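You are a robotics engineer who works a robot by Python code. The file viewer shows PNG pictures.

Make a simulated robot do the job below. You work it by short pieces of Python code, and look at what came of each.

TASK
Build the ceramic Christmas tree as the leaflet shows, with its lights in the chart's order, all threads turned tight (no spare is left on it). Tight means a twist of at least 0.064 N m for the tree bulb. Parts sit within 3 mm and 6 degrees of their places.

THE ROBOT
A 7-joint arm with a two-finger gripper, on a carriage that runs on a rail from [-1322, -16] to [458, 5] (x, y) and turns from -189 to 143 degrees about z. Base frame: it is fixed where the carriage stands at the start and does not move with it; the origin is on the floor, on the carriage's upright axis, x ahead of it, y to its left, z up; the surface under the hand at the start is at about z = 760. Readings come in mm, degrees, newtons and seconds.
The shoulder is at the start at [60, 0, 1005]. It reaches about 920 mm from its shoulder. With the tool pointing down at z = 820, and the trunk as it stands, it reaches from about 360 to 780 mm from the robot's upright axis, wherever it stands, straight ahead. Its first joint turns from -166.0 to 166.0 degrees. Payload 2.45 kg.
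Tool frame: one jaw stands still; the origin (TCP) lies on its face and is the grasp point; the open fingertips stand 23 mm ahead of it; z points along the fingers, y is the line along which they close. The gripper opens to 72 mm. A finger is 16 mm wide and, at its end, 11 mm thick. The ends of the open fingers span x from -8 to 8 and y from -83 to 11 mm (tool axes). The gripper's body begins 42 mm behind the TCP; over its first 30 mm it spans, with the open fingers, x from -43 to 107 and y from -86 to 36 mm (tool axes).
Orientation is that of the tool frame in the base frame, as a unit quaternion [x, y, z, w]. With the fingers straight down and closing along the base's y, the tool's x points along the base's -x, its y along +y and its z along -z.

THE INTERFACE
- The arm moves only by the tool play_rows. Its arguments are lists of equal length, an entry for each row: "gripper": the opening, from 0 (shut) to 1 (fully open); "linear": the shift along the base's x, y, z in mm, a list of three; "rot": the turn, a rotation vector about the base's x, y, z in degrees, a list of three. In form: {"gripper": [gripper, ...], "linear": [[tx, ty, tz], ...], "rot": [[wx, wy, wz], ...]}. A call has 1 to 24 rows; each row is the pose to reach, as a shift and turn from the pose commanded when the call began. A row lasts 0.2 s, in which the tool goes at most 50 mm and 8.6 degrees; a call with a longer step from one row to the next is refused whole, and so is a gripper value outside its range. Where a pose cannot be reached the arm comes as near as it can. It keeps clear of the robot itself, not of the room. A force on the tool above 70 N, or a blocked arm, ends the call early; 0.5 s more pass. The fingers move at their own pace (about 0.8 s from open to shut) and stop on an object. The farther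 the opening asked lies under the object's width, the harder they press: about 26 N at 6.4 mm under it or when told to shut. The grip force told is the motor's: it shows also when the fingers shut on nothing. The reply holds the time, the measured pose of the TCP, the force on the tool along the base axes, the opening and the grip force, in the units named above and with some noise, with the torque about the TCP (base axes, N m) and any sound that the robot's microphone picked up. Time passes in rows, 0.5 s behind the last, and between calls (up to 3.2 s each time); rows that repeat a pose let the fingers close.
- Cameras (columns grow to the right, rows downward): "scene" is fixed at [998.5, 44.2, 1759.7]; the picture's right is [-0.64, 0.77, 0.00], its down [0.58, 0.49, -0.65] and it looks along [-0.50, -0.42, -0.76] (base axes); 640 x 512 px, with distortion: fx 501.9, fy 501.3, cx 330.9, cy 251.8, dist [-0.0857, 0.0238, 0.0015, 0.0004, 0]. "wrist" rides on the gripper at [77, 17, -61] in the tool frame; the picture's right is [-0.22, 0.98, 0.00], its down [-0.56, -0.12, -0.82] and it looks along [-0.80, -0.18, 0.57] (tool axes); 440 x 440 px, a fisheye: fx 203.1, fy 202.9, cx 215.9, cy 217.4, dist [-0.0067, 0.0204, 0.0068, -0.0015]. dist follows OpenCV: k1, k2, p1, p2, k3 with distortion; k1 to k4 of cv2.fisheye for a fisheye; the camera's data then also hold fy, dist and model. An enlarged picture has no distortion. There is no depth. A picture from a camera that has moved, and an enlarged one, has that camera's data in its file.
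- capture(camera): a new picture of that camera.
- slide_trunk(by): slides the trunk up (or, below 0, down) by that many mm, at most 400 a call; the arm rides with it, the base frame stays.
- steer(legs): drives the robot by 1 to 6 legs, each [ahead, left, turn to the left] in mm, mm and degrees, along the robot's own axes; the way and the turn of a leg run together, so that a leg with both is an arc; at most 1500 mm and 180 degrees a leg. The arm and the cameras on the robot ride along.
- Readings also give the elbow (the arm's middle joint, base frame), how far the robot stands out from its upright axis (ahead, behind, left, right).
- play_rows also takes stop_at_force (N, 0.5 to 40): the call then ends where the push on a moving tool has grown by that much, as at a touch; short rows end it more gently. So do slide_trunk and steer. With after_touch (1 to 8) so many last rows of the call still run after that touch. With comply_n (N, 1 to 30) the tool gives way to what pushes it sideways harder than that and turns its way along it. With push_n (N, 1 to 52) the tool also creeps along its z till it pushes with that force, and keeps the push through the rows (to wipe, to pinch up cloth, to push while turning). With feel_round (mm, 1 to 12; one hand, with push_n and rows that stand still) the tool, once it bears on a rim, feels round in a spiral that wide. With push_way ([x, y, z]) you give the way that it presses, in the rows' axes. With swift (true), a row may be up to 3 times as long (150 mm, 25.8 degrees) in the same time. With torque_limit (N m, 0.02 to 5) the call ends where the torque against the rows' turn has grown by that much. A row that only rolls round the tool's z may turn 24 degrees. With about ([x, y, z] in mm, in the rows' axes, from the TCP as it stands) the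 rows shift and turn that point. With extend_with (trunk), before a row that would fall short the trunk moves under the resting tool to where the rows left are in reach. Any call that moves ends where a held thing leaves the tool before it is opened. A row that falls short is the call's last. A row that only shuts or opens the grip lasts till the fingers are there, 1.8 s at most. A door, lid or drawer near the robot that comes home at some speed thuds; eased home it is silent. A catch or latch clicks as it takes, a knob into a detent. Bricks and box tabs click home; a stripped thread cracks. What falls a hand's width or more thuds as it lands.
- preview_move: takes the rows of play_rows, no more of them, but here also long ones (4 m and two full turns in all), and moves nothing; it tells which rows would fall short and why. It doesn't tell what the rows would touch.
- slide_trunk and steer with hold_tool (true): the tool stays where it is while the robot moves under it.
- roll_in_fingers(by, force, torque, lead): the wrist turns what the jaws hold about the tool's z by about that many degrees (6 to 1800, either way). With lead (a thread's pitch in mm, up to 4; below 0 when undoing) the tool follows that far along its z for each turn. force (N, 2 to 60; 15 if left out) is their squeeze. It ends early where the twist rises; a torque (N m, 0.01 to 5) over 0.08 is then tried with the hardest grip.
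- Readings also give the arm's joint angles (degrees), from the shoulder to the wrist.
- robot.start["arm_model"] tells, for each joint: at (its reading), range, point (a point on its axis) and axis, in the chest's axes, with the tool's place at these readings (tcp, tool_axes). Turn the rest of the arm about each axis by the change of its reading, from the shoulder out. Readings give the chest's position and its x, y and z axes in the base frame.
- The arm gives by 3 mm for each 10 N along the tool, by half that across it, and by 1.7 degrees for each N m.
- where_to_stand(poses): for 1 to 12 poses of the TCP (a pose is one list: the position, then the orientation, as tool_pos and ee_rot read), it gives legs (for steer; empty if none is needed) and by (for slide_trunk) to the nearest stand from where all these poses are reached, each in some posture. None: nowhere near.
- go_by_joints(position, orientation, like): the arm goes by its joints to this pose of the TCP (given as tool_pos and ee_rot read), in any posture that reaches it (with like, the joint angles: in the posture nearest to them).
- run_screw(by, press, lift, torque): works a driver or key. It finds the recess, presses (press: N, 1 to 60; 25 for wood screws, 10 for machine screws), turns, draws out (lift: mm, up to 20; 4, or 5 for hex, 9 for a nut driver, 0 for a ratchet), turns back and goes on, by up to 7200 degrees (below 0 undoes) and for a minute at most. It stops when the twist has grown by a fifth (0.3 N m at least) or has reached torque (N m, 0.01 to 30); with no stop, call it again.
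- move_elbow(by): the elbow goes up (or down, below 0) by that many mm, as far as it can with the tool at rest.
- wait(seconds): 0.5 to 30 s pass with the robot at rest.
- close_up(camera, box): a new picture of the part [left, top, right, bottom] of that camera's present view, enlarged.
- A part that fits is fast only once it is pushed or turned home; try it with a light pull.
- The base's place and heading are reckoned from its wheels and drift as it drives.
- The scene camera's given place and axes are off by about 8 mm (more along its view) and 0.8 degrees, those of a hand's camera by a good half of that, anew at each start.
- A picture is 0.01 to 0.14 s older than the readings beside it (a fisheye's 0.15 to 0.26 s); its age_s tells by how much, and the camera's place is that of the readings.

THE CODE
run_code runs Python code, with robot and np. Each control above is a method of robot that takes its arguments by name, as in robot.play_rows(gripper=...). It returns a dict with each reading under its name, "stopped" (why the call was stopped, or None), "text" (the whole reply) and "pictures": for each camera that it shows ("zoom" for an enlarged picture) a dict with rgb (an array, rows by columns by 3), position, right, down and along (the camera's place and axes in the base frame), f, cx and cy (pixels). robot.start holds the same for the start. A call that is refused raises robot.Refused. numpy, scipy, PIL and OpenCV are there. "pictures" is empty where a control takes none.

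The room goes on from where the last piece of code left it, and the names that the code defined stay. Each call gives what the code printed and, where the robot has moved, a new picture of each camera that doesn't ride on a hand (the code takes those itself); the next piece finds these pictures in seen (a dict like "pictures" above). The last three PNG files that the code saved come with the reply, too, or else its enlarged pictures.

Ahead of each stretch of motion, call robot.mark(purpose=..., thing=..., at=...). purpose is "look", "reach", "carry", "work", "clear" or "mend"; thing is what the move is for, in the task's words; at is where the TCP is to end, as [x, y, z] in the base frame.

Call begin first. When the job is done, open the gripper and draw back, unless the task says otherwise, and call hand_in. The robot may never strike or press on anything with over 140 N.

Request:
begin()

```text
The code runs in /workdir/runs/start0.
time_s: 0.0
tool_pos: [-80.2, -266.0, 1202.1]
ee_rot: [0.0, 1.0, 0.0, 0.0]
wrist_force: [0.5, -0.8, -0.5]
moment: [0.0, 0.0, 0.03]
width: 72.2
grasp_force: 0.0
joint angles: [38.1, -22.7, -56.6, 110.5, -49.5, 99.7, -120.7]
elbow: [-66.5, 57.2, 1386.2]
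trunk travel left (down, up): [-488.0, 102.0]
robot x, y, heading: [-2.1, -3.6, 0.2]
stands out: [669.0, 1533.0, 219.0, 353.0]
chest position: [1.0, -0.3, 1005.2]
chest axes: [[1.0, 0.0, 0.0], [0.0, 1.0, 0.0], [0.0, 0.0, 1.0]]
at 0 s; pictures: scene
```

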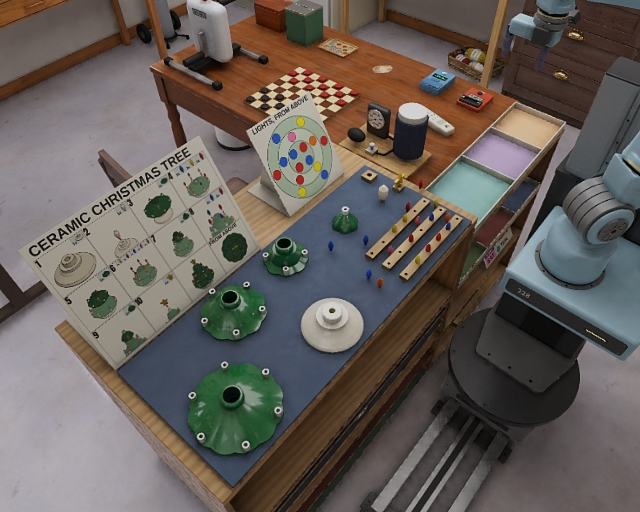

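```python
print(robot.start.keys())
print(robot.start['arm_model'])
from PIL import Image
def save(p,name):
    Image.fromarray(np.asarray(p['rgb']).astype(np.uint8)).save(name)
for n,b in [('a',[15,130,145,260]),('b',[130,130,260,260]),('c',[60,240,190,370])]:
    r=robot.close_up(camera='scene',box=b)
    save(r['pictures']['zoom'],n+'.png')
print(r['text']); print({k:v for k,v in r['pictures']['zoom'].items() if k!='rgb'}, r['pictures']['zoom']['rgb'].shape)
```

```text
dict_keys(['stopped', 'text', 'time_s', 'tool_pos', 'ee_rot', 'wrist_force', 'moment', 'width', 'grasp_force', 'joint angles', 'elbow', 'trunk travel left (down, up)', 'robot x, y, heading', 'stands out', 'chest position', 'chest axes', 'pictures', 'arm_model'])
{'at': [38.08, -22.66, -56.57, 110.49, -49.54, 99.66, -120.7], 'range': [[-164.0, 164.0], [-84.0, 118.0], [-147.0, 147.0], [2.0, 147.0], [-164.0, 164.0], [-164.0, 164.0], [-172.0, 172.0]], 'point': [[60.0, 0.0, -168.4], [60.0, 0.0, 0.0], [23.1, 28.9, 112.4], [-67.5, 59.3, 382.7], [-80.0, -48.1, 405.7], [-80.2, -266.8, 378.3], [-80.2, -266.8, 308.3]], 'axis': [[0.0, 0.0, -1.0], [0.6168, 0.7871, 0.0], [-0.3032, 0.2376, 0.9228], [0.946, -0.0414, 0.3215], [-0.0011, -0.9922, -0.1243], [0.7446, -0.4423, -0.5], [0.0003, 0.0, -1.0]], 'slides': [False, False, False, False, False, False, False], 'tcp': [-80.2, -266.8, 196.7], 'tool_axes': [[-1.0, 0.0004, -0.0003], [0.0003, 1.0, 0.0], [0.0003, 0.0, -1.0]]}
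3.83 times; it has an f, cx and cy of its own
{'position': array([ 998.5,   44.2, 1759.7]), 'right': array([-0.6418,  0.7669,  0.    ]), 'down': array([ 0.5821,  0.4872, -0.651 ]), 'along': array([-0.4992, -0.4178, -0.7591]), 'f': 1920.1, 'cx': 1124.6, 'cy': 47.2, 'age_s': 0.093} (512, 640, 3)
at 0 s; pictures: a.png, b.png, c.png
```

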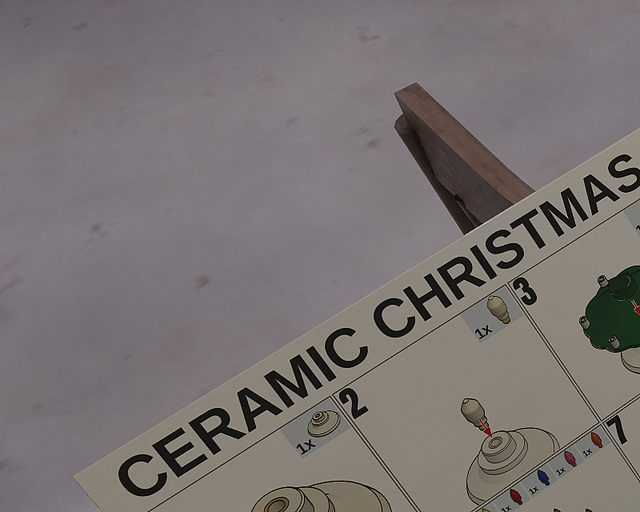

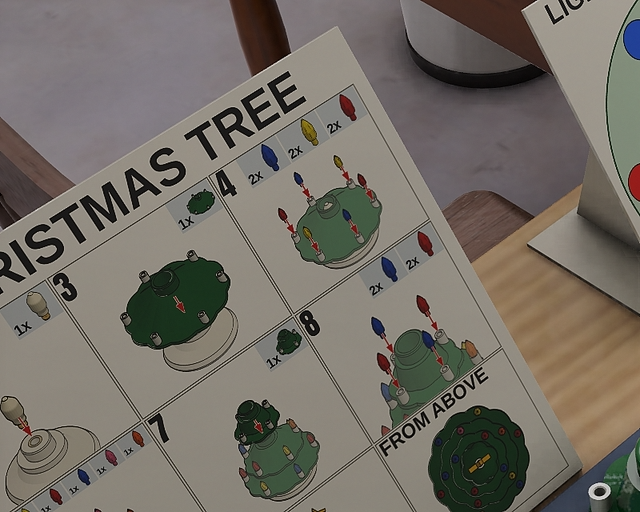

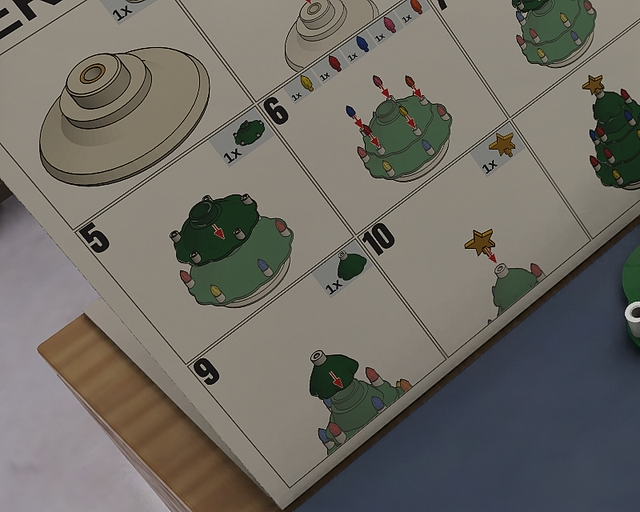

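```python
for n,b in [('a',[240,90,360,210]),('b',[340,160,470,290]),('c',[180,220,380,380])]:
    r=robot.close_up(camera='scene',box=b)
    save(r['pictures']['zoom'],n+'.png')
```

```text
at 0 s; pictures: a.png, b.png, c.png
```

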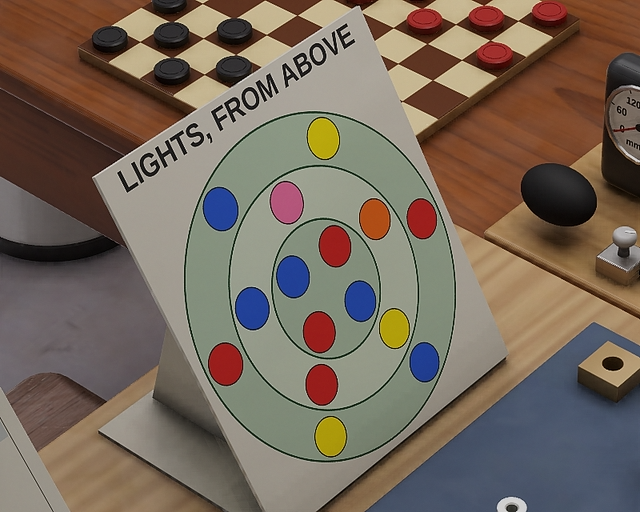

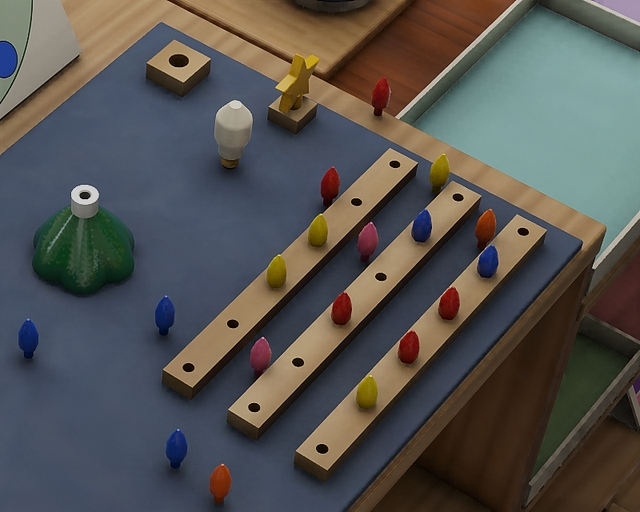

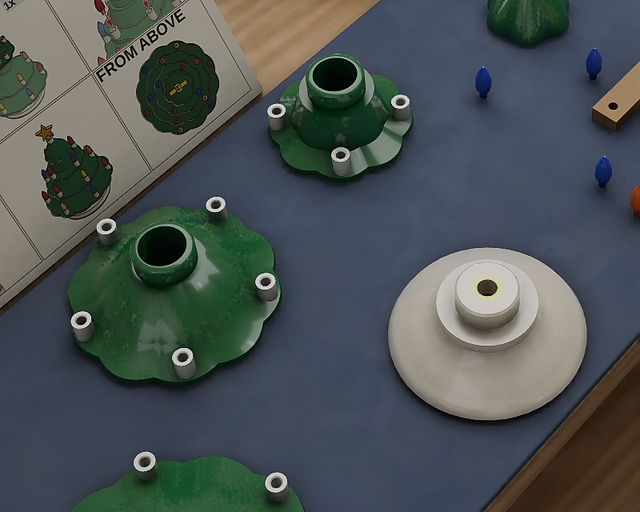

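```python
import cv2
from scipy.spatial.transform import Rotation as R
S0=robot.start['pictures']['scene']
print({k:v for k,v in S0.items() if k!='rgb'})
def camR(p): return np.array([p['right'],p['down'],p['along']],float)
def proj(p,X):
    X=np.atleast_2d(np.asarray(X,float)); c=(X-np.array(p['position']))@camR(p).T
    x=c[:,0]/c[:,2]; y=c[:,1]/c[:,2]
    fx=p['f']; fy=p.get('fy',fx); d=p.get('dist',None)
    if d is not None:
        if len(d)==4:
            r=np.hypot(c[:,0],c[:,1]); th=np.arctan2(r,c[:,2]); t2=th*th
            td=th*(1+d[0]*t2+d[1]*t2**2+d[2]*t2**3+d[3]*t2**4)
            x=c[:,0]/np.maximum(r,1e-9)*td; y=c[:,1]/np.maximum(r,1e-9)*td
        else:
            r2=x*x+y*y; k=1+d[0]*r2+d[1]*r2**2+d[4]*r2**3
            x,y=x*k+2*d[2]*x*y+d[3]*(r2+2*x*x), y*k+d[2]*(r2+2*y*y)+2*d[3]*x*y
    return np.c_[x*fx+p['cx'],y*fy+p['cy']]
def ray(p,uv):
    uv=np.atleast_2d(np.asarray(uv,float))
    fx=p['f']; fy=p.get('fy',fx); d=p.get('dist',None)
    x=(uv[:,0]-p['cx'])/fx; y=(uv[:,1]-p['cy'])/fy
    if d is not None and len(d)==4:
        td=np.hypot(x,y); th=td.copy()
        for _ in range(20):
            t2=th*th; th=td/(1+d[0]*t2+d[1]*t2**2+d[2]*t2**3+d[3]*t2**4)
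        c=np.c_[x/np.maximum(td,1e-9)*np.sin(th),y/np.maximum(td,1e-9)*np.sin(th),np.cos(th)]
    else:
        if d is not None:
            x0,y0=x.copy(),y.copy()
            for _ in range(20):
                r2=x*x+y*y; k=1+d[0]*r2+d[1]*r2**2+d[4]*r2**3
                x,y=(x0-(2*d[2]*x*y+d[3]*(r2+2*x*x)))/k,(y0-(d[2]*(r2+2*y*y)+2*d[3]*x*y))/k
        c=np.c_[x,y,np.ones_like(x)]
    w=c@camR(p); return w/np.linalg.norm(w,axis=1)[:,None]
def onz(p,uv,z):
    w=ray(p,uv); o=np.array(p['position'],float); t=(np.asarray(z)-o[2])/w[:,2]
    return o+w*t[:,None]
def zoom(cam,box): return robot.close_up(camera=cam,box=[int(round(b)) for b in box])['pictures']['zoom']
def mosaic(boxes):
    return [zoom('scene',b) for b in boxes]
def render(zs,P):
    h,w,_=P.shape; out=np.zeros((h,w,3),np.uint8); best=np.full((h,w),-1e9)
    for z in zs:
        uv=proj(z,P.reshape(-1,3)).reshape(h,w,2).astype(np.float32)
        H,W=z['rgb'].shape[:2]
        m=np.minimum(np.minimum(uv[...,0],W-1-uv[...,0]),np.minimum(uv[...,1],H-1-uv[...,1]))
        im=cv2.remap(np.asarray(z['rgb']).astype(np.uint8),uv[...,0],uv[...,1],cv2.INTER_CUBIC)
        k=(m>best)&(m>0); out[k]=im[k]; best[k]=m[k]
    return out
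boxes=[[x,y,x+100,y+80] for x in range(10,230,55) for y in range(125,330,45)]
LZ=mosaic(boxes)
print(LZ[0]['f'])
# leaflet corners in scene px
def quad(pts,w,h,p=S0):
    d=ray(p,pts); c=d@camR(p).T; n=(c[:,:2]/c[:,2:]).astype(np.float32)
    H=cv2.getPerspectiveTransform(np.float32([[0,0],[w,0],[w,h],[0,h]]),n)
    g=np.stack(np.meshgrid(np.arange(w),np.arange(h)),-1).astype(np.float64)
    q=cv2.perspectiveTransform(g.reshape(-1,1,2),H).reshape(-1,2)
    P=np.array(p['position'])+1000*np.c_[q,np.ones(len(q))]@camR(p)
    return P.reshape(h,w,3)
im=render(LZ,quad([[19,249],[200,136],[262,250],[116,371]],1800,1300))
Image.fromarray(im[:700]).save('a.png');Image.fromarray(im[480:]).save('b.png')
CZ=mosaic([[x,y,x+100,y+80] for x in (235,270) for y in (85,115,145)])
im2=render(CZ,quad([[247,131],[309,91],[343,172],[290,214]],700,800))
Image.fromarray(im2).save('c.png')
```

```text
{'position': array([ 998.5,   44.2, 1759.7]), 'right': array([-0.6418,  0.7669,  0.    ]), 'down': array([ 0.5821,  0.4872, -0.651 ]), 'along': array([-0.4992, -0.4178, -0.7591]), 'f': 501.9, 'cx': 330.9, 'cy': 251.8, 'fy': 501.3, 'dist': array([-0.0857,  0.0238,  0.0015,  0.0004,  0.    ]), 'model': 'radial', 'age_s': 0.093}
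2941.4
at 0 s; pictures: a.png, b.png, c.png
```

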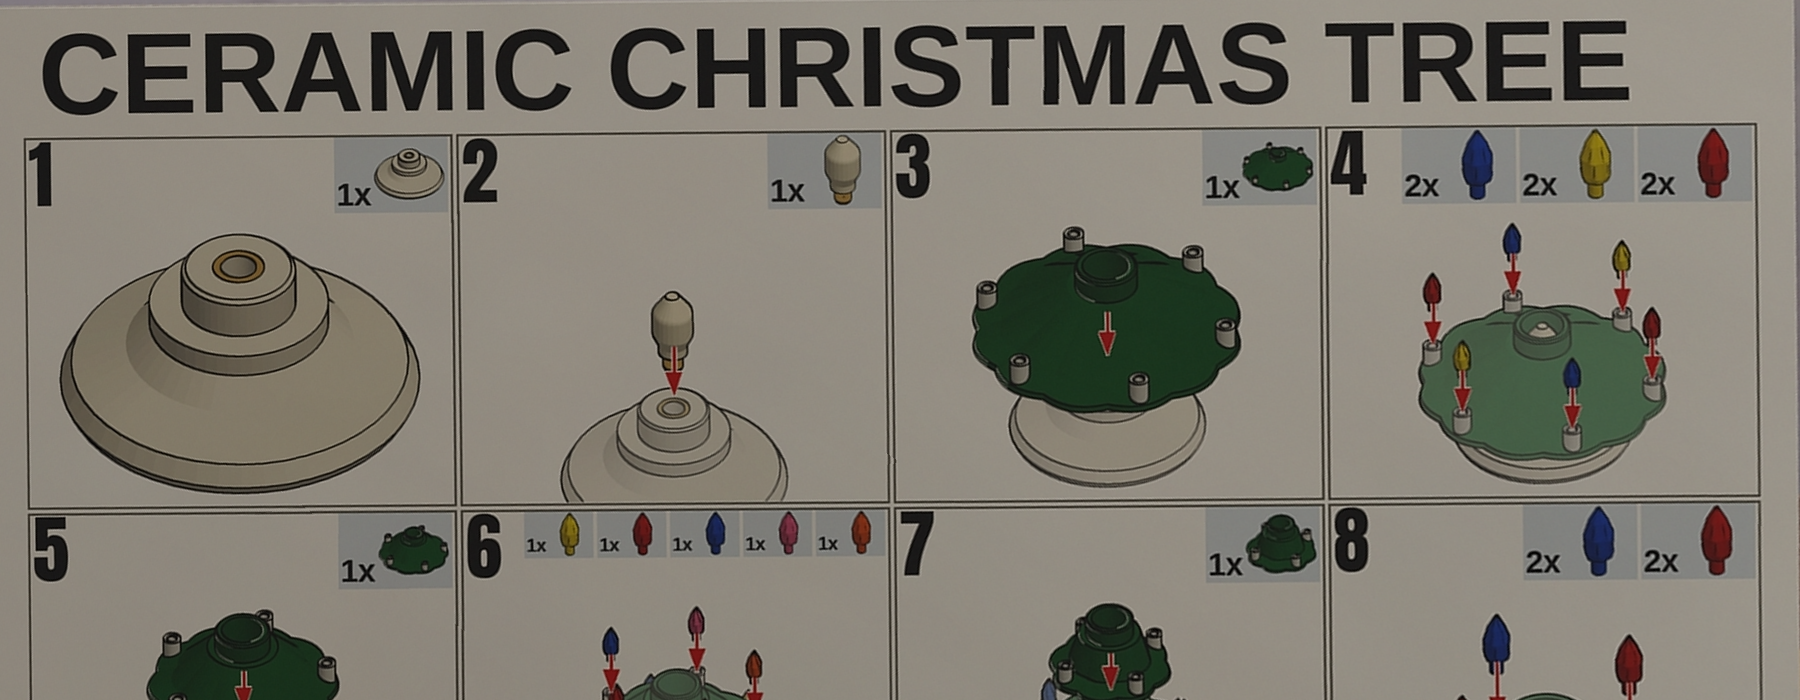

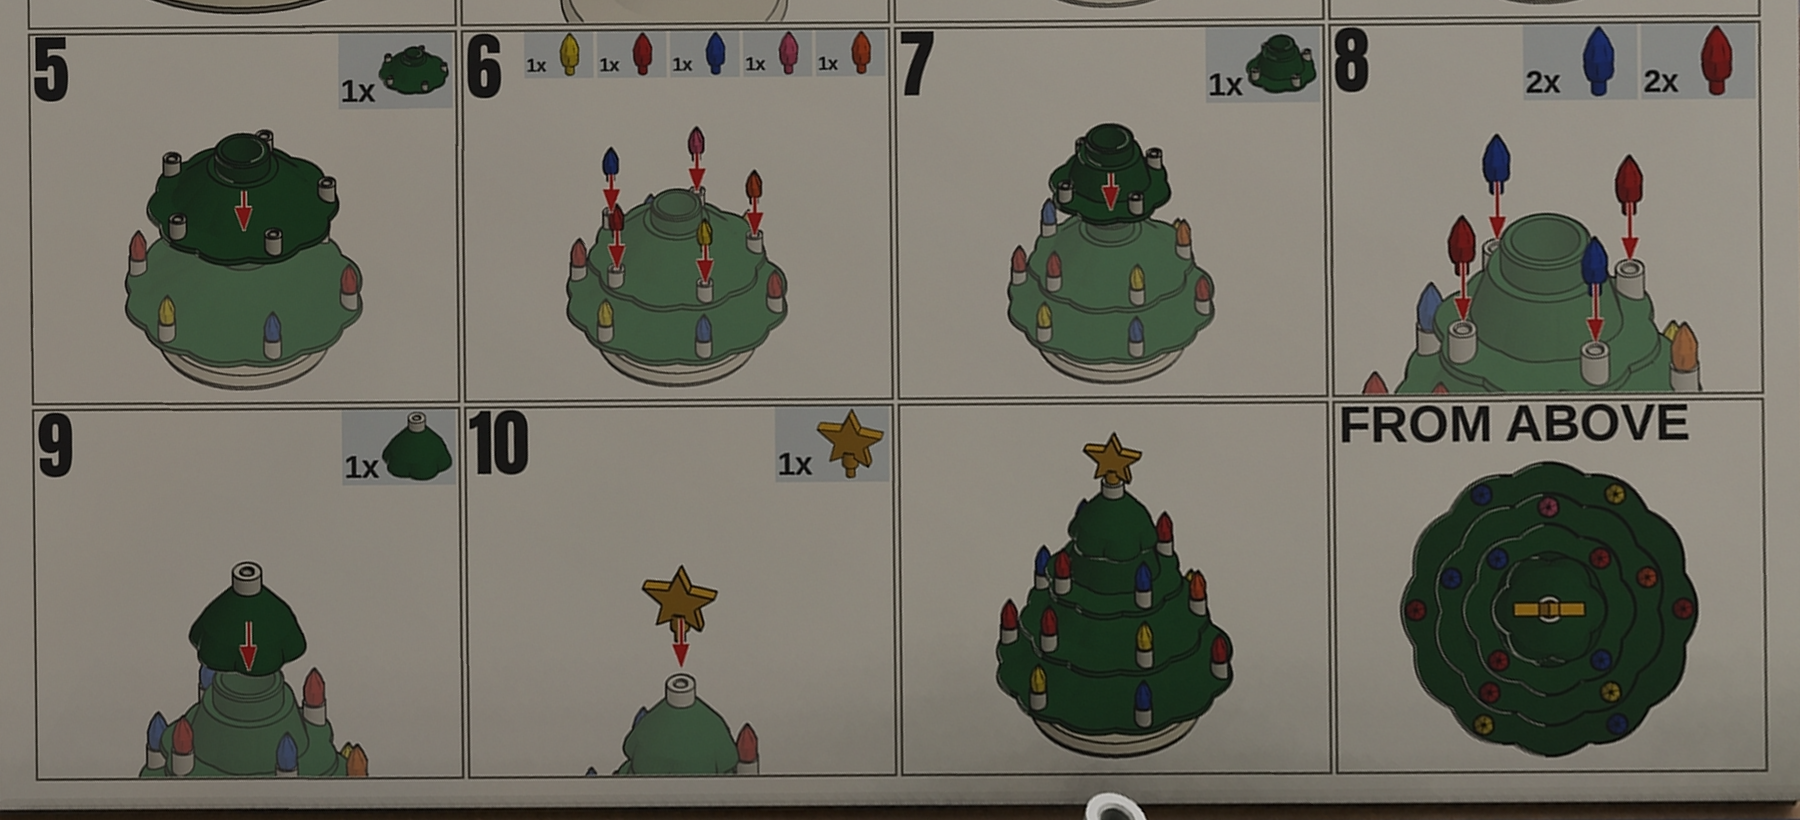

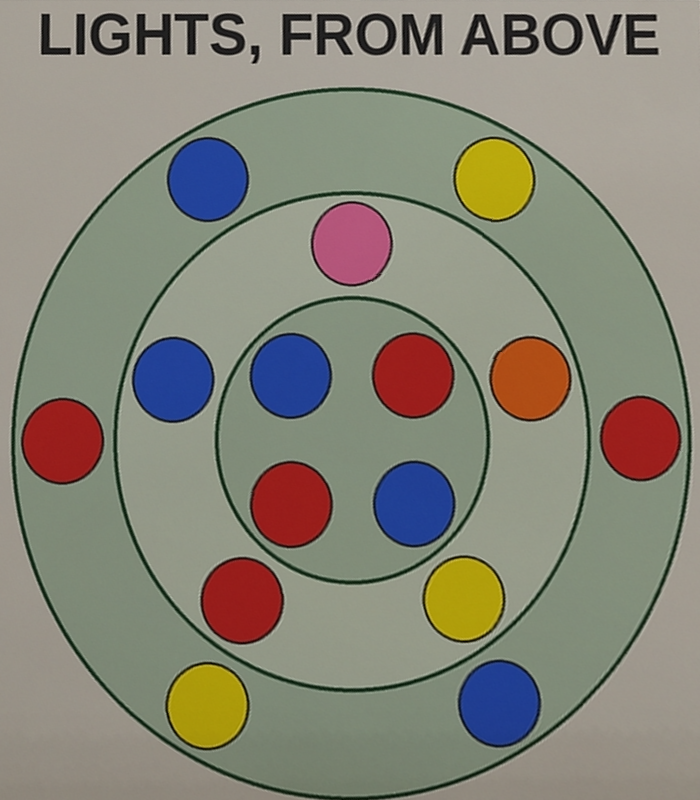

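```python
TZ=mosaic([[x,y,x+100,y+80] for x in range(110,450,60) for y in range(150,440,50)])
def ortho(zs,x0,x1,y0,y1,z,s):
    xs=np.arange(x0,x1,1/s); ys=np.arange(y1,y0,-1/s)
    X,Y=np.meshgrid(xs,ys); return render(zs,np.stack([X,Y,np.full_like(X,z)],-1))
im=ortho(TZ,-100,900,-800,-200,760,1.6)
Image.fromarray(im).save('a.png')
r=robot.capture(camera='wrist'); W0=r['pictures']['wrist']; save(W0,'b.png')
print({k:v for k,v in W0.items() if k!='rgb'})
print(onz(S0,[[332,325],[236,410],[234,312],[286,260],[345,222],[383,200],[476,218],[363,166],[235,485],[118,372]],760).round())
```

```text
{'position': array([-157.2, -248.9, 1262.3]), 'right': array([0.2188, 0.9758, 0.0013]), 'down': array([ 0.5598, -0.1265,  0.8189]), 'along': array([ 0.7992, -0.1784, -0.5739]), 'f': 203.1, 'cx': 215.9, 'cy': 217.4, 'fy': 202.9, 'dist': array([-0.0067,  0.0204,  0.0068, -0.0015]), 'model': 'fisheye', 'age_s': 0.193}
[[ 512. -359.  760.]
 [ 801. -379.  760.]
 [ 635. -562.  760.]
 [ 437. -577.  760.]
 [ 233. -546.  760.]
 [  93. -517.  760.]
 [ -17. -274.  760.]
 [   9. -654.  760.]
 [ 907. -271.  760.]
 [ 912. -643.  760.]]
at 0 s; pictures: a.png, b.png
```

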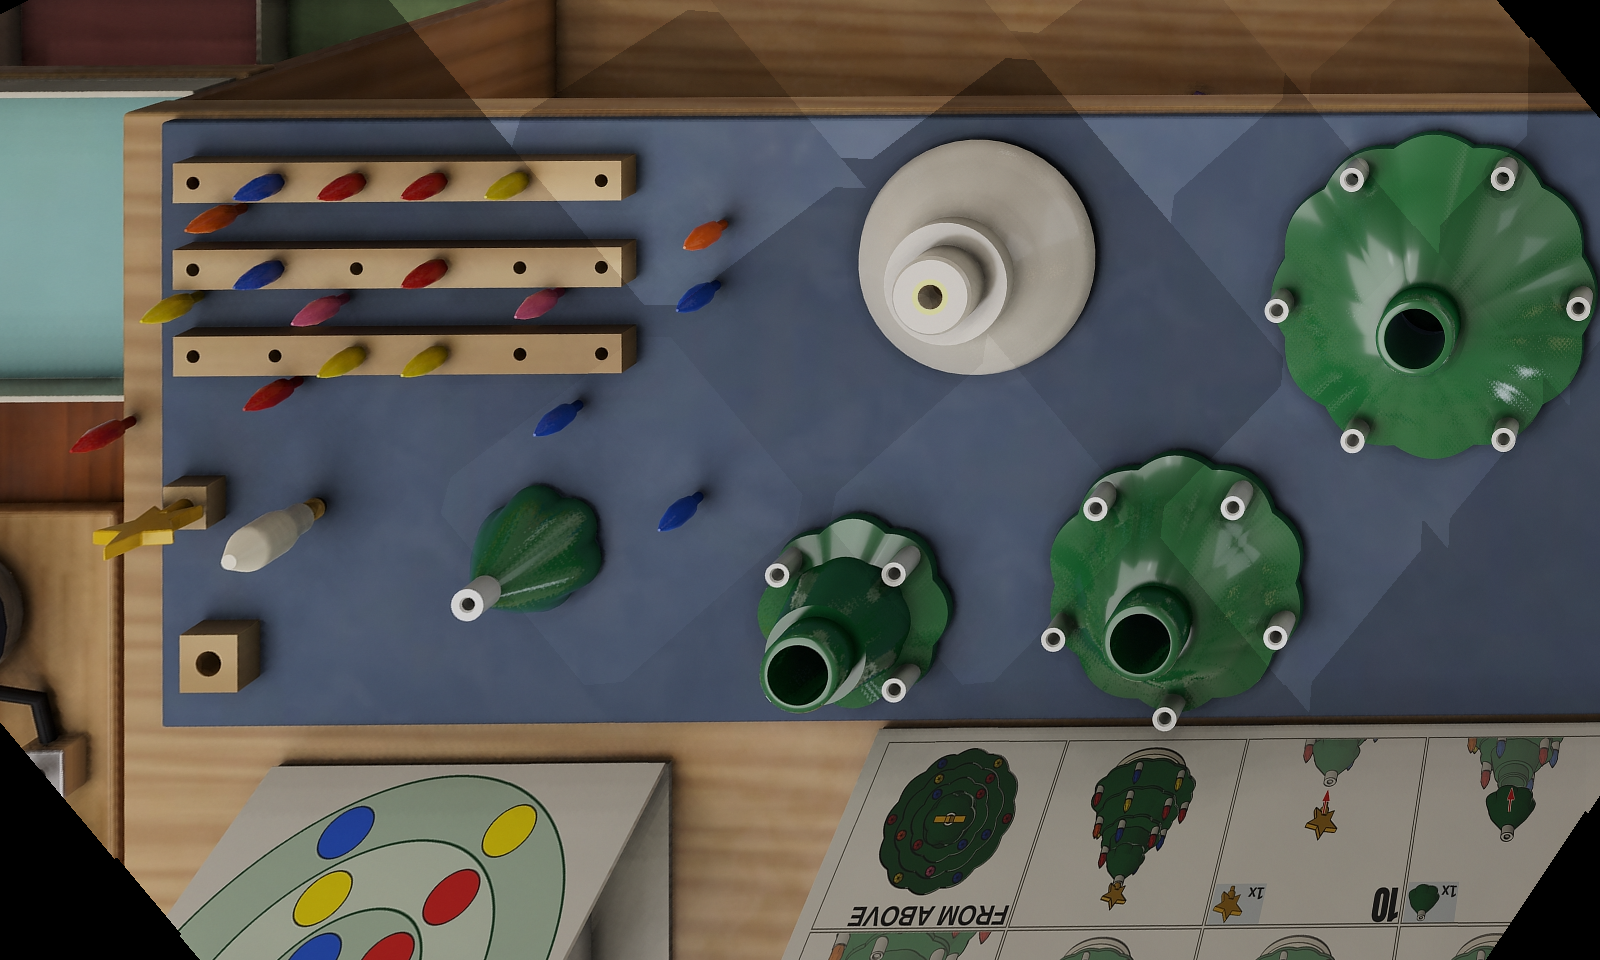

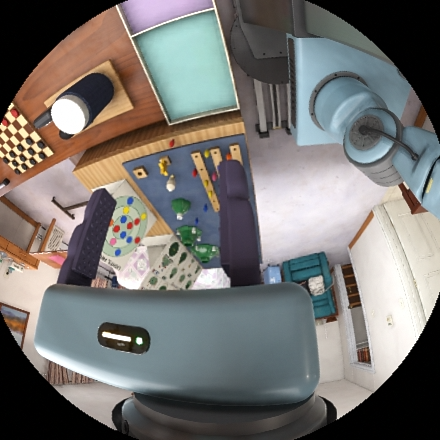

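```python
r=robot.capture(camera='wrist'); print(r.keys()); print(r['text'])
z1=zoom('wrist',[130,125,250,245]); print({k:v for k,v in z1.items() if k!='rgb'},z1['rgb'].shape)
z2=zoom('wrist',[160,130,320,290]); z3=zoom('wrist',[20,160,160,300])
Image.fromarray(np.hstack([z1['rgb'],z2['rgb'],z3['rgb']])).save('a.png')
z4=zoom('scene',[490,0,590,80]); save(z4,'b.png')
ims=[zoom('scene',b)['rgb'] for b in ([350,160,420,230],[400,170,470,240],[300,290,370,360],[255,225,325,295])]
Image.fromarray(np.vstack([np.hstack(ims[:2]),np.hstack(ims[2:])])).save('c.png')
for i in range(5):
    r=robot.capture(camera='wrist'); print(r['pictures']['wrist']['position'],r['pictures']['wrist']['along'])
```

```text
dict_keys(['stopped', 'text', 'taken', 'pictures'])
taken
{'position': array([-157.2, -248.9, 1262.3]), 'right': array([0.2188, 0.9758, 0.0013]), 'down': array([ 0.5598, -0.1265,  0.8189]), 'along': array([ 0.7992, -0.1784, -0.5739]), 'f': 656.5, 'cx': 319.7, 'cy': 344.0, 'age_s': 0.193} (440, 440, 3)
[-157.2 -248.9 1262.3] [ 0.7992 -0.1784 -0.5739]
[-157.2 -248.9 1262.3] [ 0.7992 -0.1784 -0.5739]
[-157.2 -248.9 1262.3] [ 0.7992 -0.1784 -0.5739]
[-157.2 -248.9 1262.3] [ 0.7992 -0.1784 -0.5739]
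[-157.2 -248.9 1262.3] [ 0.7992 -0.1784 -0.5739]
at 0 s; pictures: a.png, b.png, c.png
```

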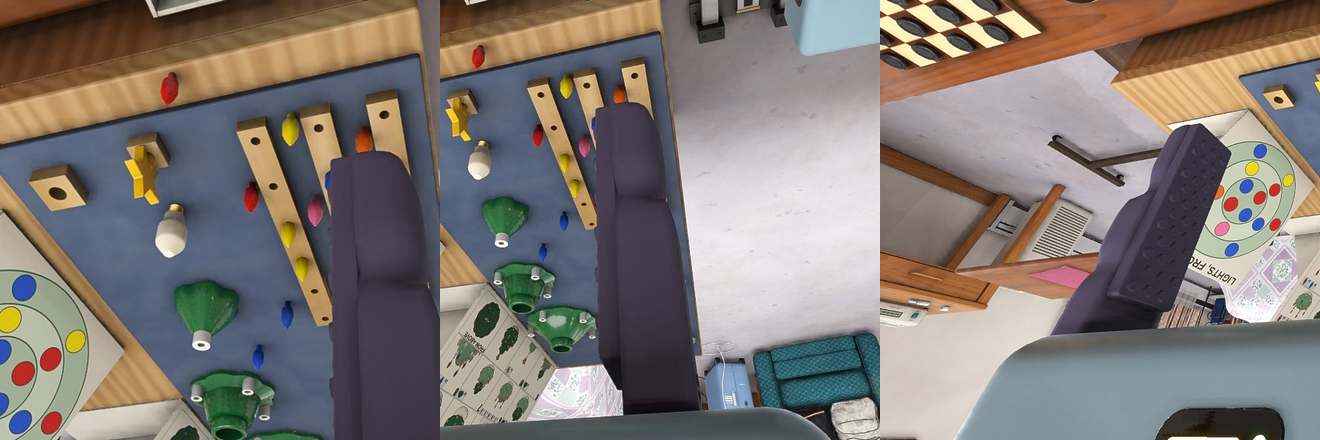

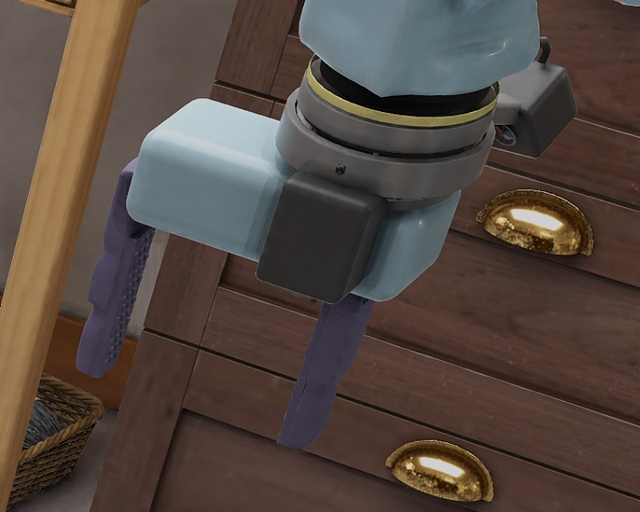

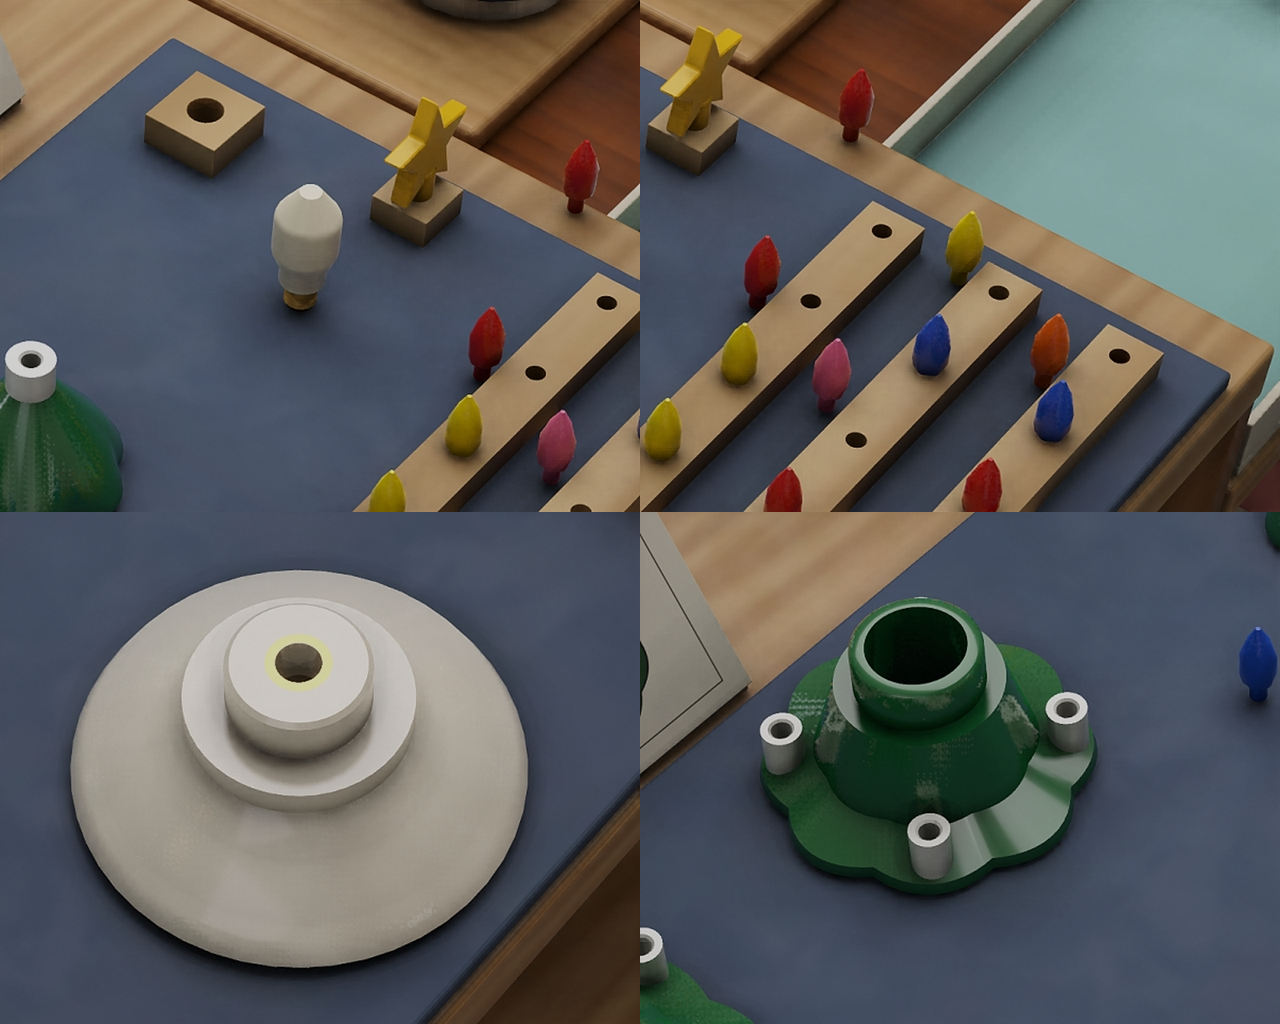

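```python
import time, pickle
from scipy.optimize import least_squares
from scipy.ndimage import map_coordinates, gaussian_filter
t=time.time()
WZ0=[zoom('wrist',[x,y,x+50,y+50]) for x in range(115,230,28) for y in range(130,250,28)]
print(time.time()-t,len(WZ0),WZ0[0]['f'],WZ0[-1]['f'])
im=ortho(WZ0,-100,700,-750,-230,760,1.6); Image.fromarray(im).save('a.png')
AM=robot.start['arm_model']
def fk(q,chest=np.array([0,0,1005.]),head=0):
    T=np.eye(4); pts=[]
    for i in range(7):
        a=np.array(AM['axis'][i]); a=a/np.linalg.norm(a); p=np.array(AM['point'][i])
        pts.append(T[:3,:3]@p+T[:3,3])
        Ri=R.from_rotvec(a*np.radians(q[i]-AM['at'][i])).as_matrix(); Ti=np.eye(4); Ti[:3,:3]=Ri; Ti[:3,3]=p-Ri@p
        T=T@Ti
    Rh=R.from_euler('z',head,degrees=True).as_matrix()
    pos=Rh@(T[:3,:3]@np.array(AM['tcp'])+T[:3,3])+chest
    Rt=Rh@T[:3,:3]@np.array(AM['tool_axes']).T
    return pos,Rt,np.array(pts)@Rh.T+chest
def Ryaw(yaw):  # yaw = direction of tool x in base
    c,s=np.cos(np.radians(yaw)),np.sin(np.radians(yaw))
    return np.array([[c,s,0],[s,-c,0],[0,0,-1.]])
def qyaw(yaw): return R.from_matrix(Ryaw(yaw)).as_quat()
lo,hi=np.array(AM['range']).T
def ik(pos,Rt,q0,chest,head=0,w=0.02):
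    def f(q):
        p,Rr,_=fk(q,chest,head); return np.r_[p-pos,R.from_matrix(Rr@Rt.T).as_rotvec()*300,w*(q-q0)]
    s=least_squares(f,np.clip(q0,lo+1e-3,hi-1e-3),bounds=(lo,hi)); return s.x,np.linalg.norm(s.fun[:6])
q0=np.array(AM['at'])
print(fk(q0)[:2])
for cx in (200,260):
  for yaw in (180,90,270,0):
    print('cx',cx,'yaw',yaw); q=q0
    for P in ([100,-512,830],[512,-359,870],[797,-384,830],[637,-562,830],[-15,-465,805],[215,-315,810],[512,-359,1030]):
        q,e=ik(np.array(P),Ryaw(yaw),q,np.array([cx,0,1005.])); print('  ',P,q.round(),round(e,1),fk(q,np.array([cx,0,1005.]))[2][3].round())
```

```text
20.412102460861206 25 1362.5 1593.2
(array([ -80.2, -266.8, 1201.7]), array([[-1.e+00,  3.e-04,  3.e-04],
       [ 4.e-04,  1.e+00,  0.e+00],
       [-3.e-04,  0.e+00, -1.e+00]]))
cx 200 yaw 180
   [100, -512, 830] [ -33.  -73. -109.   99.  -98.   82.  -78.] 0.0 [ -50. -241. 1115.]
   [512, -359, 870] [ -75.  -72.  -97.  119. -104.   89.  -15.] 0.0 [ 195. -384. 1127.]
   [797, -384, 830] [-117.  -81. -105.   64. -104.   96.  -30.] 0.0 [ 477. -341. 1057.]
   [637, -562, 830] [-100.  -81. -108.   58. -102.   96.  -54.] 0.0 [ 363. -391. 1057.]
   [-15, -465, 805] [ -20.  -74. -111.   98.  -99.   80.  -90.] 0.0 [ -98. -171. 1101.]
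   [215, -315, 810] [ -26.  -78. -101.  142. -117.   87.  -38.] 0.0 [ -80. -211. 1084.]
   [512, -359, 1030] [-72. -60. -82. 110. -93. 105. -30.] 0.0 [ 186. -345. 1210.]
cx 200 yaw 90
   [100, -512, 830] [ 77.  57. -48.  99.  39.  58. -75.] 0.0 [ 311. -353. 1203.]
   [512, -359, 870] [ 14.  49. -57. 119.  45.  55. -33.] 0.0 [ 562. -110. 1256.]
   [797, -384, 830] [ 12.  73. -56.  64.  34.  83.   1.] 0.0 [ 638. -115. 1105.]
   [637, -562, 830] [ 36.  74. -54.  58.  31.  84. -17.] 0.0 [ 564. -256. 1097.]
   [-15, -465, 805] [ 92.  60. -46.  98.  41.  56. -89.] 0.0 [ 221. -363. 1187.]
   [215, -315, 810] [  59.   47.  -48.  142.   77.   39. -103.] 0.0 [ 397. -286. 1261.]
   [512, -359, 1030] [  1.  47. -86. 110.  24.  88. -40.] 0.0 [ 560.  -43. 1278.]
cx 200 yaw 270
   [100, -512, 830] [ -33.  -71. -111.   99.  -96.   80. -168.] 0.0 [ -45. -242. 1125.]
   [512, -359, 870] [ -75.  -70.  -99.  119. -101.   86. -104.] 0.0 [ 199. -380. 1141.]
   [797, -384, 830] [-117.  -80. -108.   64. -102.   94. -120.] 0.0 [ 478. -340. 1063.]
   [637, -562, 830] [-100.  -80. -110.   58.  -99.   94. -144.] 0.0 [ 364. -390. 1062.]
   [-15, -465, 805] [ -24.  -66. -121.  102.  -90.   66. -172.] 19.2 [ -74. -184. 1149.]
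   [215, -315, 810] [ -30.  -66. -110.  142. -109.   70. -122.] 0.0 [ -50. -218. 1156.]
   [512, -359, 1030] [ -71.  -52.  -89.  110.  -82.   94. -120.] 0.0 [ 192. -314. 1255.]
cx 200 yaw 0
   [100, -512, 830] [ 68.  71. -70.  99.  50.  80.  -3.] 0.0 [ 374. -373. 1123.]
   [512, -359, 870] [  5.  71. -82. 119.  51.  88.  33.] 0.0 [ 641.  -70. 1131.]
   [797, -384, 830] [  7.  86. -83.  64.  51. 103.  76.] 0.0 [ 657.  -90. 1032.]
   [637, -562, 830] [ 31.  85. -80.  58.  49. 102.  60.] 0.0 [ 588. -240. 1036.]
   [-15, -465, 805] [ 81.  75. -70.  98.  54.  82. -18.] 0.0 [ 285. -397. 1094.]
   [215, -315, 810] [ 44.  71. -74. 142.  69.  77. -26.] 0.0 [ 511. -297. 1127.]
   [512, -359, 1030] [   3.   65. -102.  110.   26.  113.   27.] 0.0 [ 623.  -54. 1182.]
cx 260 yaw 180
   [100, -512, 830] [ -29.  -73. -110.   94.  -97.   83.  -87.] 0.0 [  -5. -220. 1113.]
   [512, -359, 870] [ -66.  -72.  -96.  125. -104.   89.  -18.] 0.0 [ 195. -368. 1129.]
   [797, -384, 830] [-107.  -80. -104.   79. -106.   94.  -24.] 0.0 [ 476. -372. 1067.]
   [637, -562, 830] [ -90.  -80. -107.   69. -102.   94.  -52.] 0.0 [ 358. -401. 1067.]
   [-15, -465, 805] [ -18.  -75. -112.   90.  -98.   82. -101.] 0.0 [ -45. -158. 1094.]
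   [215, -315, 810] [ -17.  -77. -102.  140. -116.   87.  -50.] 0.0 [ -50. -150. 1087.]
   [512, -359, 1030] [-61. -59. -79. 116. -90. 103. -33.] 0.0 [ 188. -321. 1219.]
cx 260 yaw 90
   [100, -512, 830] [ 85.  58. -46.  94.  35.  60. -78.] 0.0 [ 322. -360. 1196.]
   [512, -359, 870] [ 21.  45. -55. 125.  46.  49. -40.] 0.0 [ 590. -137. 1278.]
   [797, -384, 830] [ 11.  67. -54.  80.  36.  74.  -5.] 0.0 [ 689. -106. 1143.]
   [637, -562, 830] [ 37.  69. -52.  69.  32.  77. -23.] 0.0 [ 612. -258. 1127.]
   [-15, -465, 805] [100.  61. -43.  90.  35.  59. -89.] 0.0 [ 229. -359. 1176.]
   [215, -315, 810] [  73.   46.  -45.  140.   74.   35. -108.] 0.0 [ 387. -304. 1269.]
   [512, -359, 1030] [  4.  45. -89. 116.  24.  85. -47.] 0.0 [ 605.  -56. 1291.]
cx 260 yaw 270
   [100, -512, 830] [ -31.  -68. -117.   96.  -90.   73. -172.] 12.8 [   9. -224. 1144.]
   [512, -359, 870] [ -67.  -63. -103.  125.  -95.   76. -106.] 0.0 [ 212. -352. 1180.]
   [797, -384, 830] [-109.  -75. -111.   80.  -96.   86. -112.] 0.0 [ 482. -363. 1095.]
   [637, -562, 830] [ -92.  -76. -114.   69.  -93.   88. -141.] 0.0 [ 367. -396. 1089.]
   [-15, -465, 805] [ -22.  -65. -125.   99.  -90.   61. -172.] 46.6 [ -19. -171. 1154.]
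   [215, -315, 810] [ -22.  -61. -115.  140. -104.   62. -132.] 0.0 [  -2. -170. 1187.]
   [512, -359, 1030] [ -60.  -46.  -90.  116.  -74.   86. -126.] 0.0 [ 207. -272. 1287.]
cx 260 yaw 0
   [100, -512, 830] [ 76.  71. -67.  94.  48.  80.  -5.] 0.0 [ 379. -385. 1125.]
   [512, -359, 870] [ 10.  68. -81. 125.  52.  84.  25.] 0.0 [ 687. -102. 1151.]
   [797, -384, 830] [  4.  83. -81.  80.  51.  99.  67.] 0.0 [ 719.  -69. 1050.]
   [637, -562, 830] [ 31.  82. -78.  69.  48.  98.  52.] 0.0 [ 647. -238. 1052.]
   [-15, -465, 805] [ 90.  76. -69.  90.  51.  82. -18.] 0.0 [ 286. -397. 1092.]
   [215, -315, 810] [ 56.  70. -73. 140.  68.  75. -33.] 0.0 [ 508. -338. 1134.]
   [512, -359, 1030] [   6.   65. -105.  116.   25.  111.   18.] 0.0 [ 676.  -78. 1188.]
at 0 s; pictures: a.png
```

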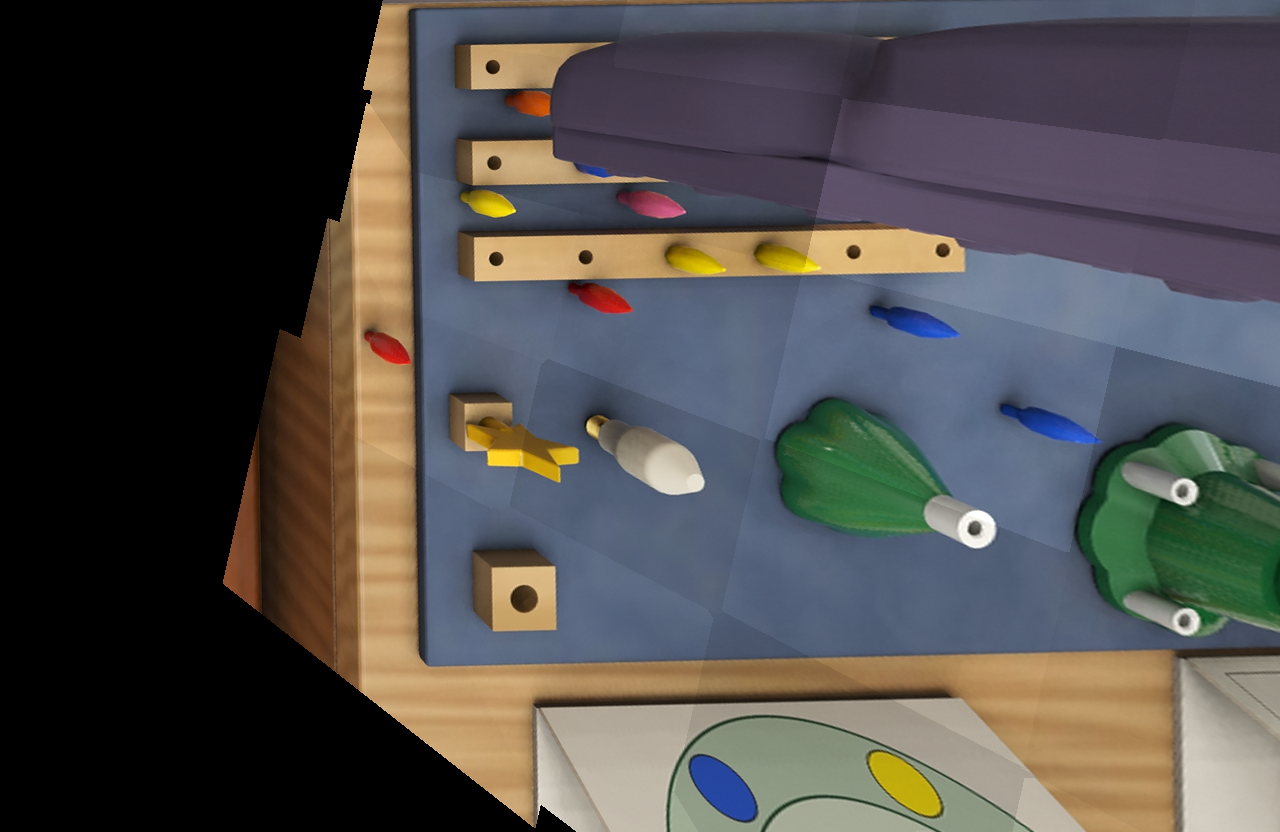

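```python
def tri(os_,ds):
    A=np.zeros((3,3)); b=np.zeros(3)
    for o,d in zip(os_,ds):
        d=d/np.linalg.norm(d); M=np.eye(3)-np.outer(d,d); A+=M; b+=M@o
    X=np.linalg.solve(A,b)
    return X,[np.linalg.norm(np.cross(X-o,d/np.linalg.norm(d))) for o,d in zip(os_,ds)]
sp=lambda u,v:np.array([-100+u/1.6,-200-v/1.6,760]); wp=lambda u,v:np.array([-100+u/1.6,-230-v/1.6,760])
so=np.array(S0['position']); wo=np.array(W0['position'])
for n,a,b in [('h00',(193,183),(493,67)),('h10',(193,270),(494,163)),('h20',(193,356),(496,259)),('h21',(275,356),(586,257)),('h24',(520,354),(853,252)),('h25',(601,354),(943,250)),('blk',(208,663),(524,598)),('top',(468,604),(975,528)),('t3a',(777,574),(1184,490)),('bulbtop',(229,562),(696,482)),('mat',(163,725),(428,665)),('mat2',(163,123),(416,10))]:
    X,e=tri([so,wo],[sp(*a)-so,wp(*b)-wo]); print(n,X.round(1),np.round(e,1))
```

```text
h00 [ 128.8 -270.6  870.7] [3.9 3.9]
h10 [ 129.5 -318.1  870.8] [4.6 4.6]
h20 [ 130.5 -365.3  871.1] [4.9 4.9]
h21 [ 175.3 -365.1  870.3] [5.4 5.4]
h24 [ 309.6 -364.2  867.8] [6.3 6.3]
h25 [ 354.6 -363.7  867.6] [6.7 6.7]
blk [ 143.5 -531.8  873.2] [6.6 6.6]
top [ 316.1 -476.   909.5] [7.3 7.3]
t3a [ 460.1 -478.4  877.5] [8.1 8.1]
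bulbtop [ 190.4 -453.8  910.9] [6.5 6.5]
mat [ 105.4 -575.5  859.6] [6.7 6.7]
mat2 [  99.1 -242.   857.9] [3.4 3.4]
at 0 s; pictures: none, as the robot has not moved
```

```python
def pose(p,yaw): return [float(v) for v in p]+[float(v) for v in qyaw(yaw)]
print(onz(S0,[[332,325],[236,410],[234,312],[286,260],[345,222],[383,200]],860).round())
ps=[pose([188,-446,915],180),pose([560,-308,1010],180),pose([817,-320,930],180),pose([800,-320,1010],180),pose([672,-480,930],180),pose([85,-420,895],90),pose([265,-271,900],90),pose([310,-271,900],90),pose([520,-247,950],90),pose([560,-319,1130],180),pose([525,-285,1020],135),pose([595,-285,1020],45)]
r=robot.where_to_stand(poses=ps); print(r['text'])
for k in ([2,3,4],[6,7]):
    print(robot.where_to_stand(poses=[ps[i] for i in k])['text'])
ims=[zoom('scene',b)['rgb'] for b in ([440,200,640,400],[400,300,640,512])]
Image.fromarray(np.hstack(ims)).save('a.png')
```

```text
[[ 561. -319.  860.]
 [ 821. -337.  860.]
 [ 671. -501.  860.]
 [ 493. -515.  860.]
 [ 309. -487.  860.]
 [ 184. -461.  860.]]
legs: [[313.3, 3.7, 0.0]]
by: 0.0
legs: [[290.2, 3.4, 0.0]]
by: 0.0
legs: []
by: 0.0
at 0 s; pictures: scene, a.png
```

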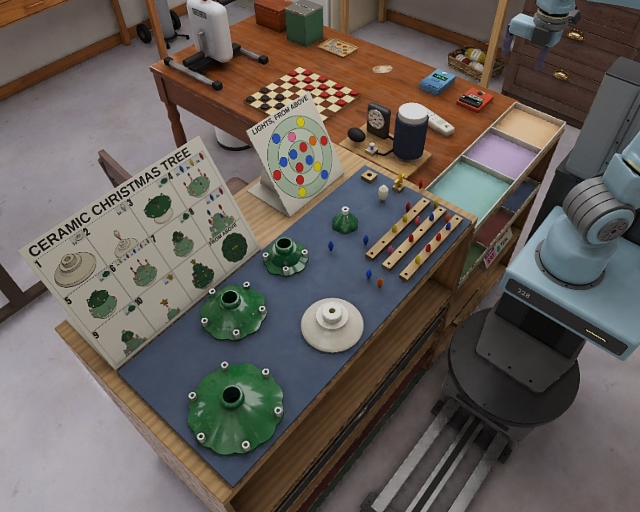

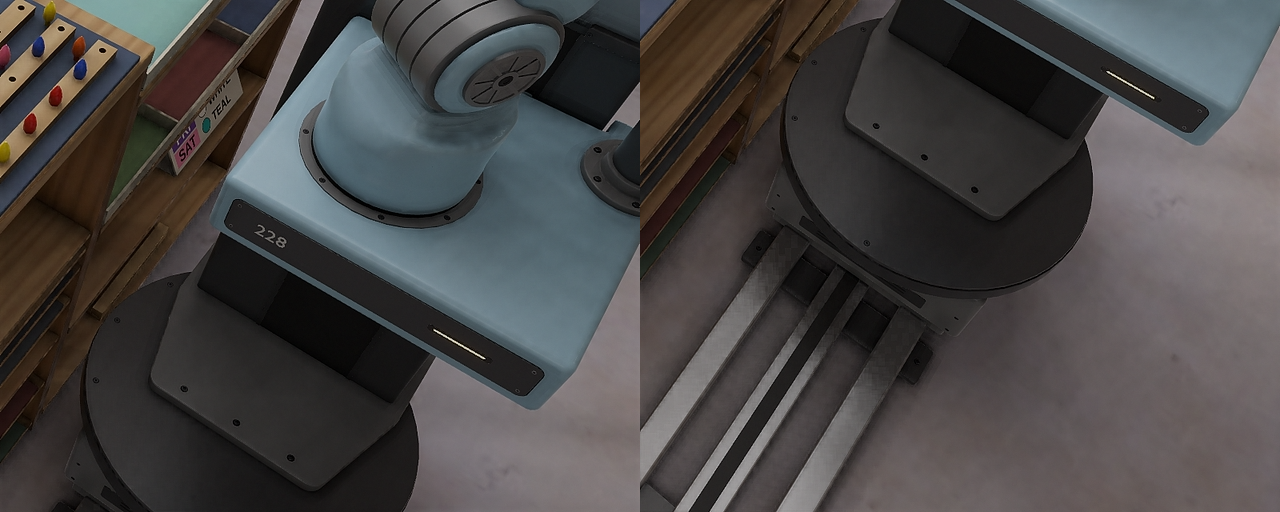

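```python
LOG=[]
def rec(r,tag=''):
    global cur
    cur=r; LOG.append((tag,{k:v for k,v in r.items() if k!='pictures'}))
    print(tag,'t',r.get('time_s'),'pos',np.round(r['tool_pos'],1),'rot',np.round((R.from_quat(r['ee_rot'])*R.from_matrix(Ryaw(0)).inv()).as_euler('xyz',degrees=True),2),'F',r['wrist_force'],'M',r['moment'],'w',r['width'],r['grasp_force'],'q',r['joint angles'],'STOP' if r['stopped'] else '',r['stopped'] or '')
    return r
robot.mark(purpose='reach',thing='tree bulb',at=[188,-446,912])
r=rec(robot.steer(legs=[[280,3.3,0]]),'steer'); print(r['text'])
r=rec(robot.slide_trunk(by=-100),'trunk'); print(r['text'])
W1=robot.capture(camera='wrist')['pictures']['wrist']; save(W1,'a.png'); print({k:v for k,v in W1.items() if k!='rgb'})
```

```text
steer t 2.1 pos [ 193.6 -263.8 1202.4] rot [   0.      0.   -179.89] F [-0.5, 0.2, 0.1] M [0.02, -0.02, -0.01] w 72.2 0.2 q [38.1, -22.7, -56.6, 110.5, -49.6, 99.7, -120.7]  
time_s: 2.1
tool_pos: [193.6, -263.8, 1202.4]
ee_rot: [-0.001, 1.0, 0.0, 0.0]
wrist_force: [-0.5, 0.2, 0.1]
moment: [0.02, -0.02, -0.01]
width: 72.2
grasp_force: 0.2
joint angles: [38.1, -22.7, -56.6, 110.5, -49.6, 99.7, -120.7]
elbow: [206.2, 60.3, 1391.4]
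trunk travel left (down, up): [-488.0, 102.0]
robot x, y, heading: [272.3, 4.9, 0.1]
stands out: [397.0, 1806.0, 219.0, 353.0]
chest position: [271.9, 2.9, 1006.1]
chest axes: [[1.0, 0.0015, 0.0001], [-0.0015, 1.0, -0.0001], [-0.0001, 0.0001, 1.0]]
trunk t 3.8 pos [ 194.4 -263.1 1102.2] rot [   0.      0.   -179.89] F [0.7, -1.0, -0.6] M [0.01, 0.01, -0.02] w 72.2 0.0 q [38.1, -22.7, -56.6, 110.3, -49.6, 99.9, -120.8]  
time_s: 3.8
tool_pos: [194.4, -263.1, 1102.2]
ee_rot: [-0.001, 1.0, 0.0, 0.0]
wrist_force: [0.7, -1.0, -0.6]
moment: [0.01, 0.01, -0.02]
width: 72.2
grasp_force: 0.0
joint angles: [38.1, -22.7, -56.6, 110.3, -49.6, 99.9, -120.8]
elbow: [204.8, 63.9, 1290.9]
trunk travel left (down, up): [-388.0, 202.0]
robot x, y, heading: [273.3, 4.4, 0.1]
stands out: [396.0, 1806.0, 218.0, 353.0]
chest position: [272.9, 3.4, 903.8]
chest axes: [[1.0, 0.0015, 0.0], [-0.0015, 1.0, 0.0], [0.0, 0.0, 1.0]]
{'position': array([ 117. , -245.8, 1162.5]), 'right': array([ 2.160e-01,  9.764e-01, -2.000e-04]), 'down': array([ 0.5594, -0.1236,  0.8197]), 'along': array([ 0.8002, -0.1771, -0.5728]), 'f': 203.1, 'cx': 215.9, 'cy': 217.4, 'fy': 202.9, 'dist': array([-0.0067,  0.0204,  0.0068, -0.0015]), 'model': 'fisheye', 'age_s': 0.196}
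at 4 s; pictures: scene, a.png
```

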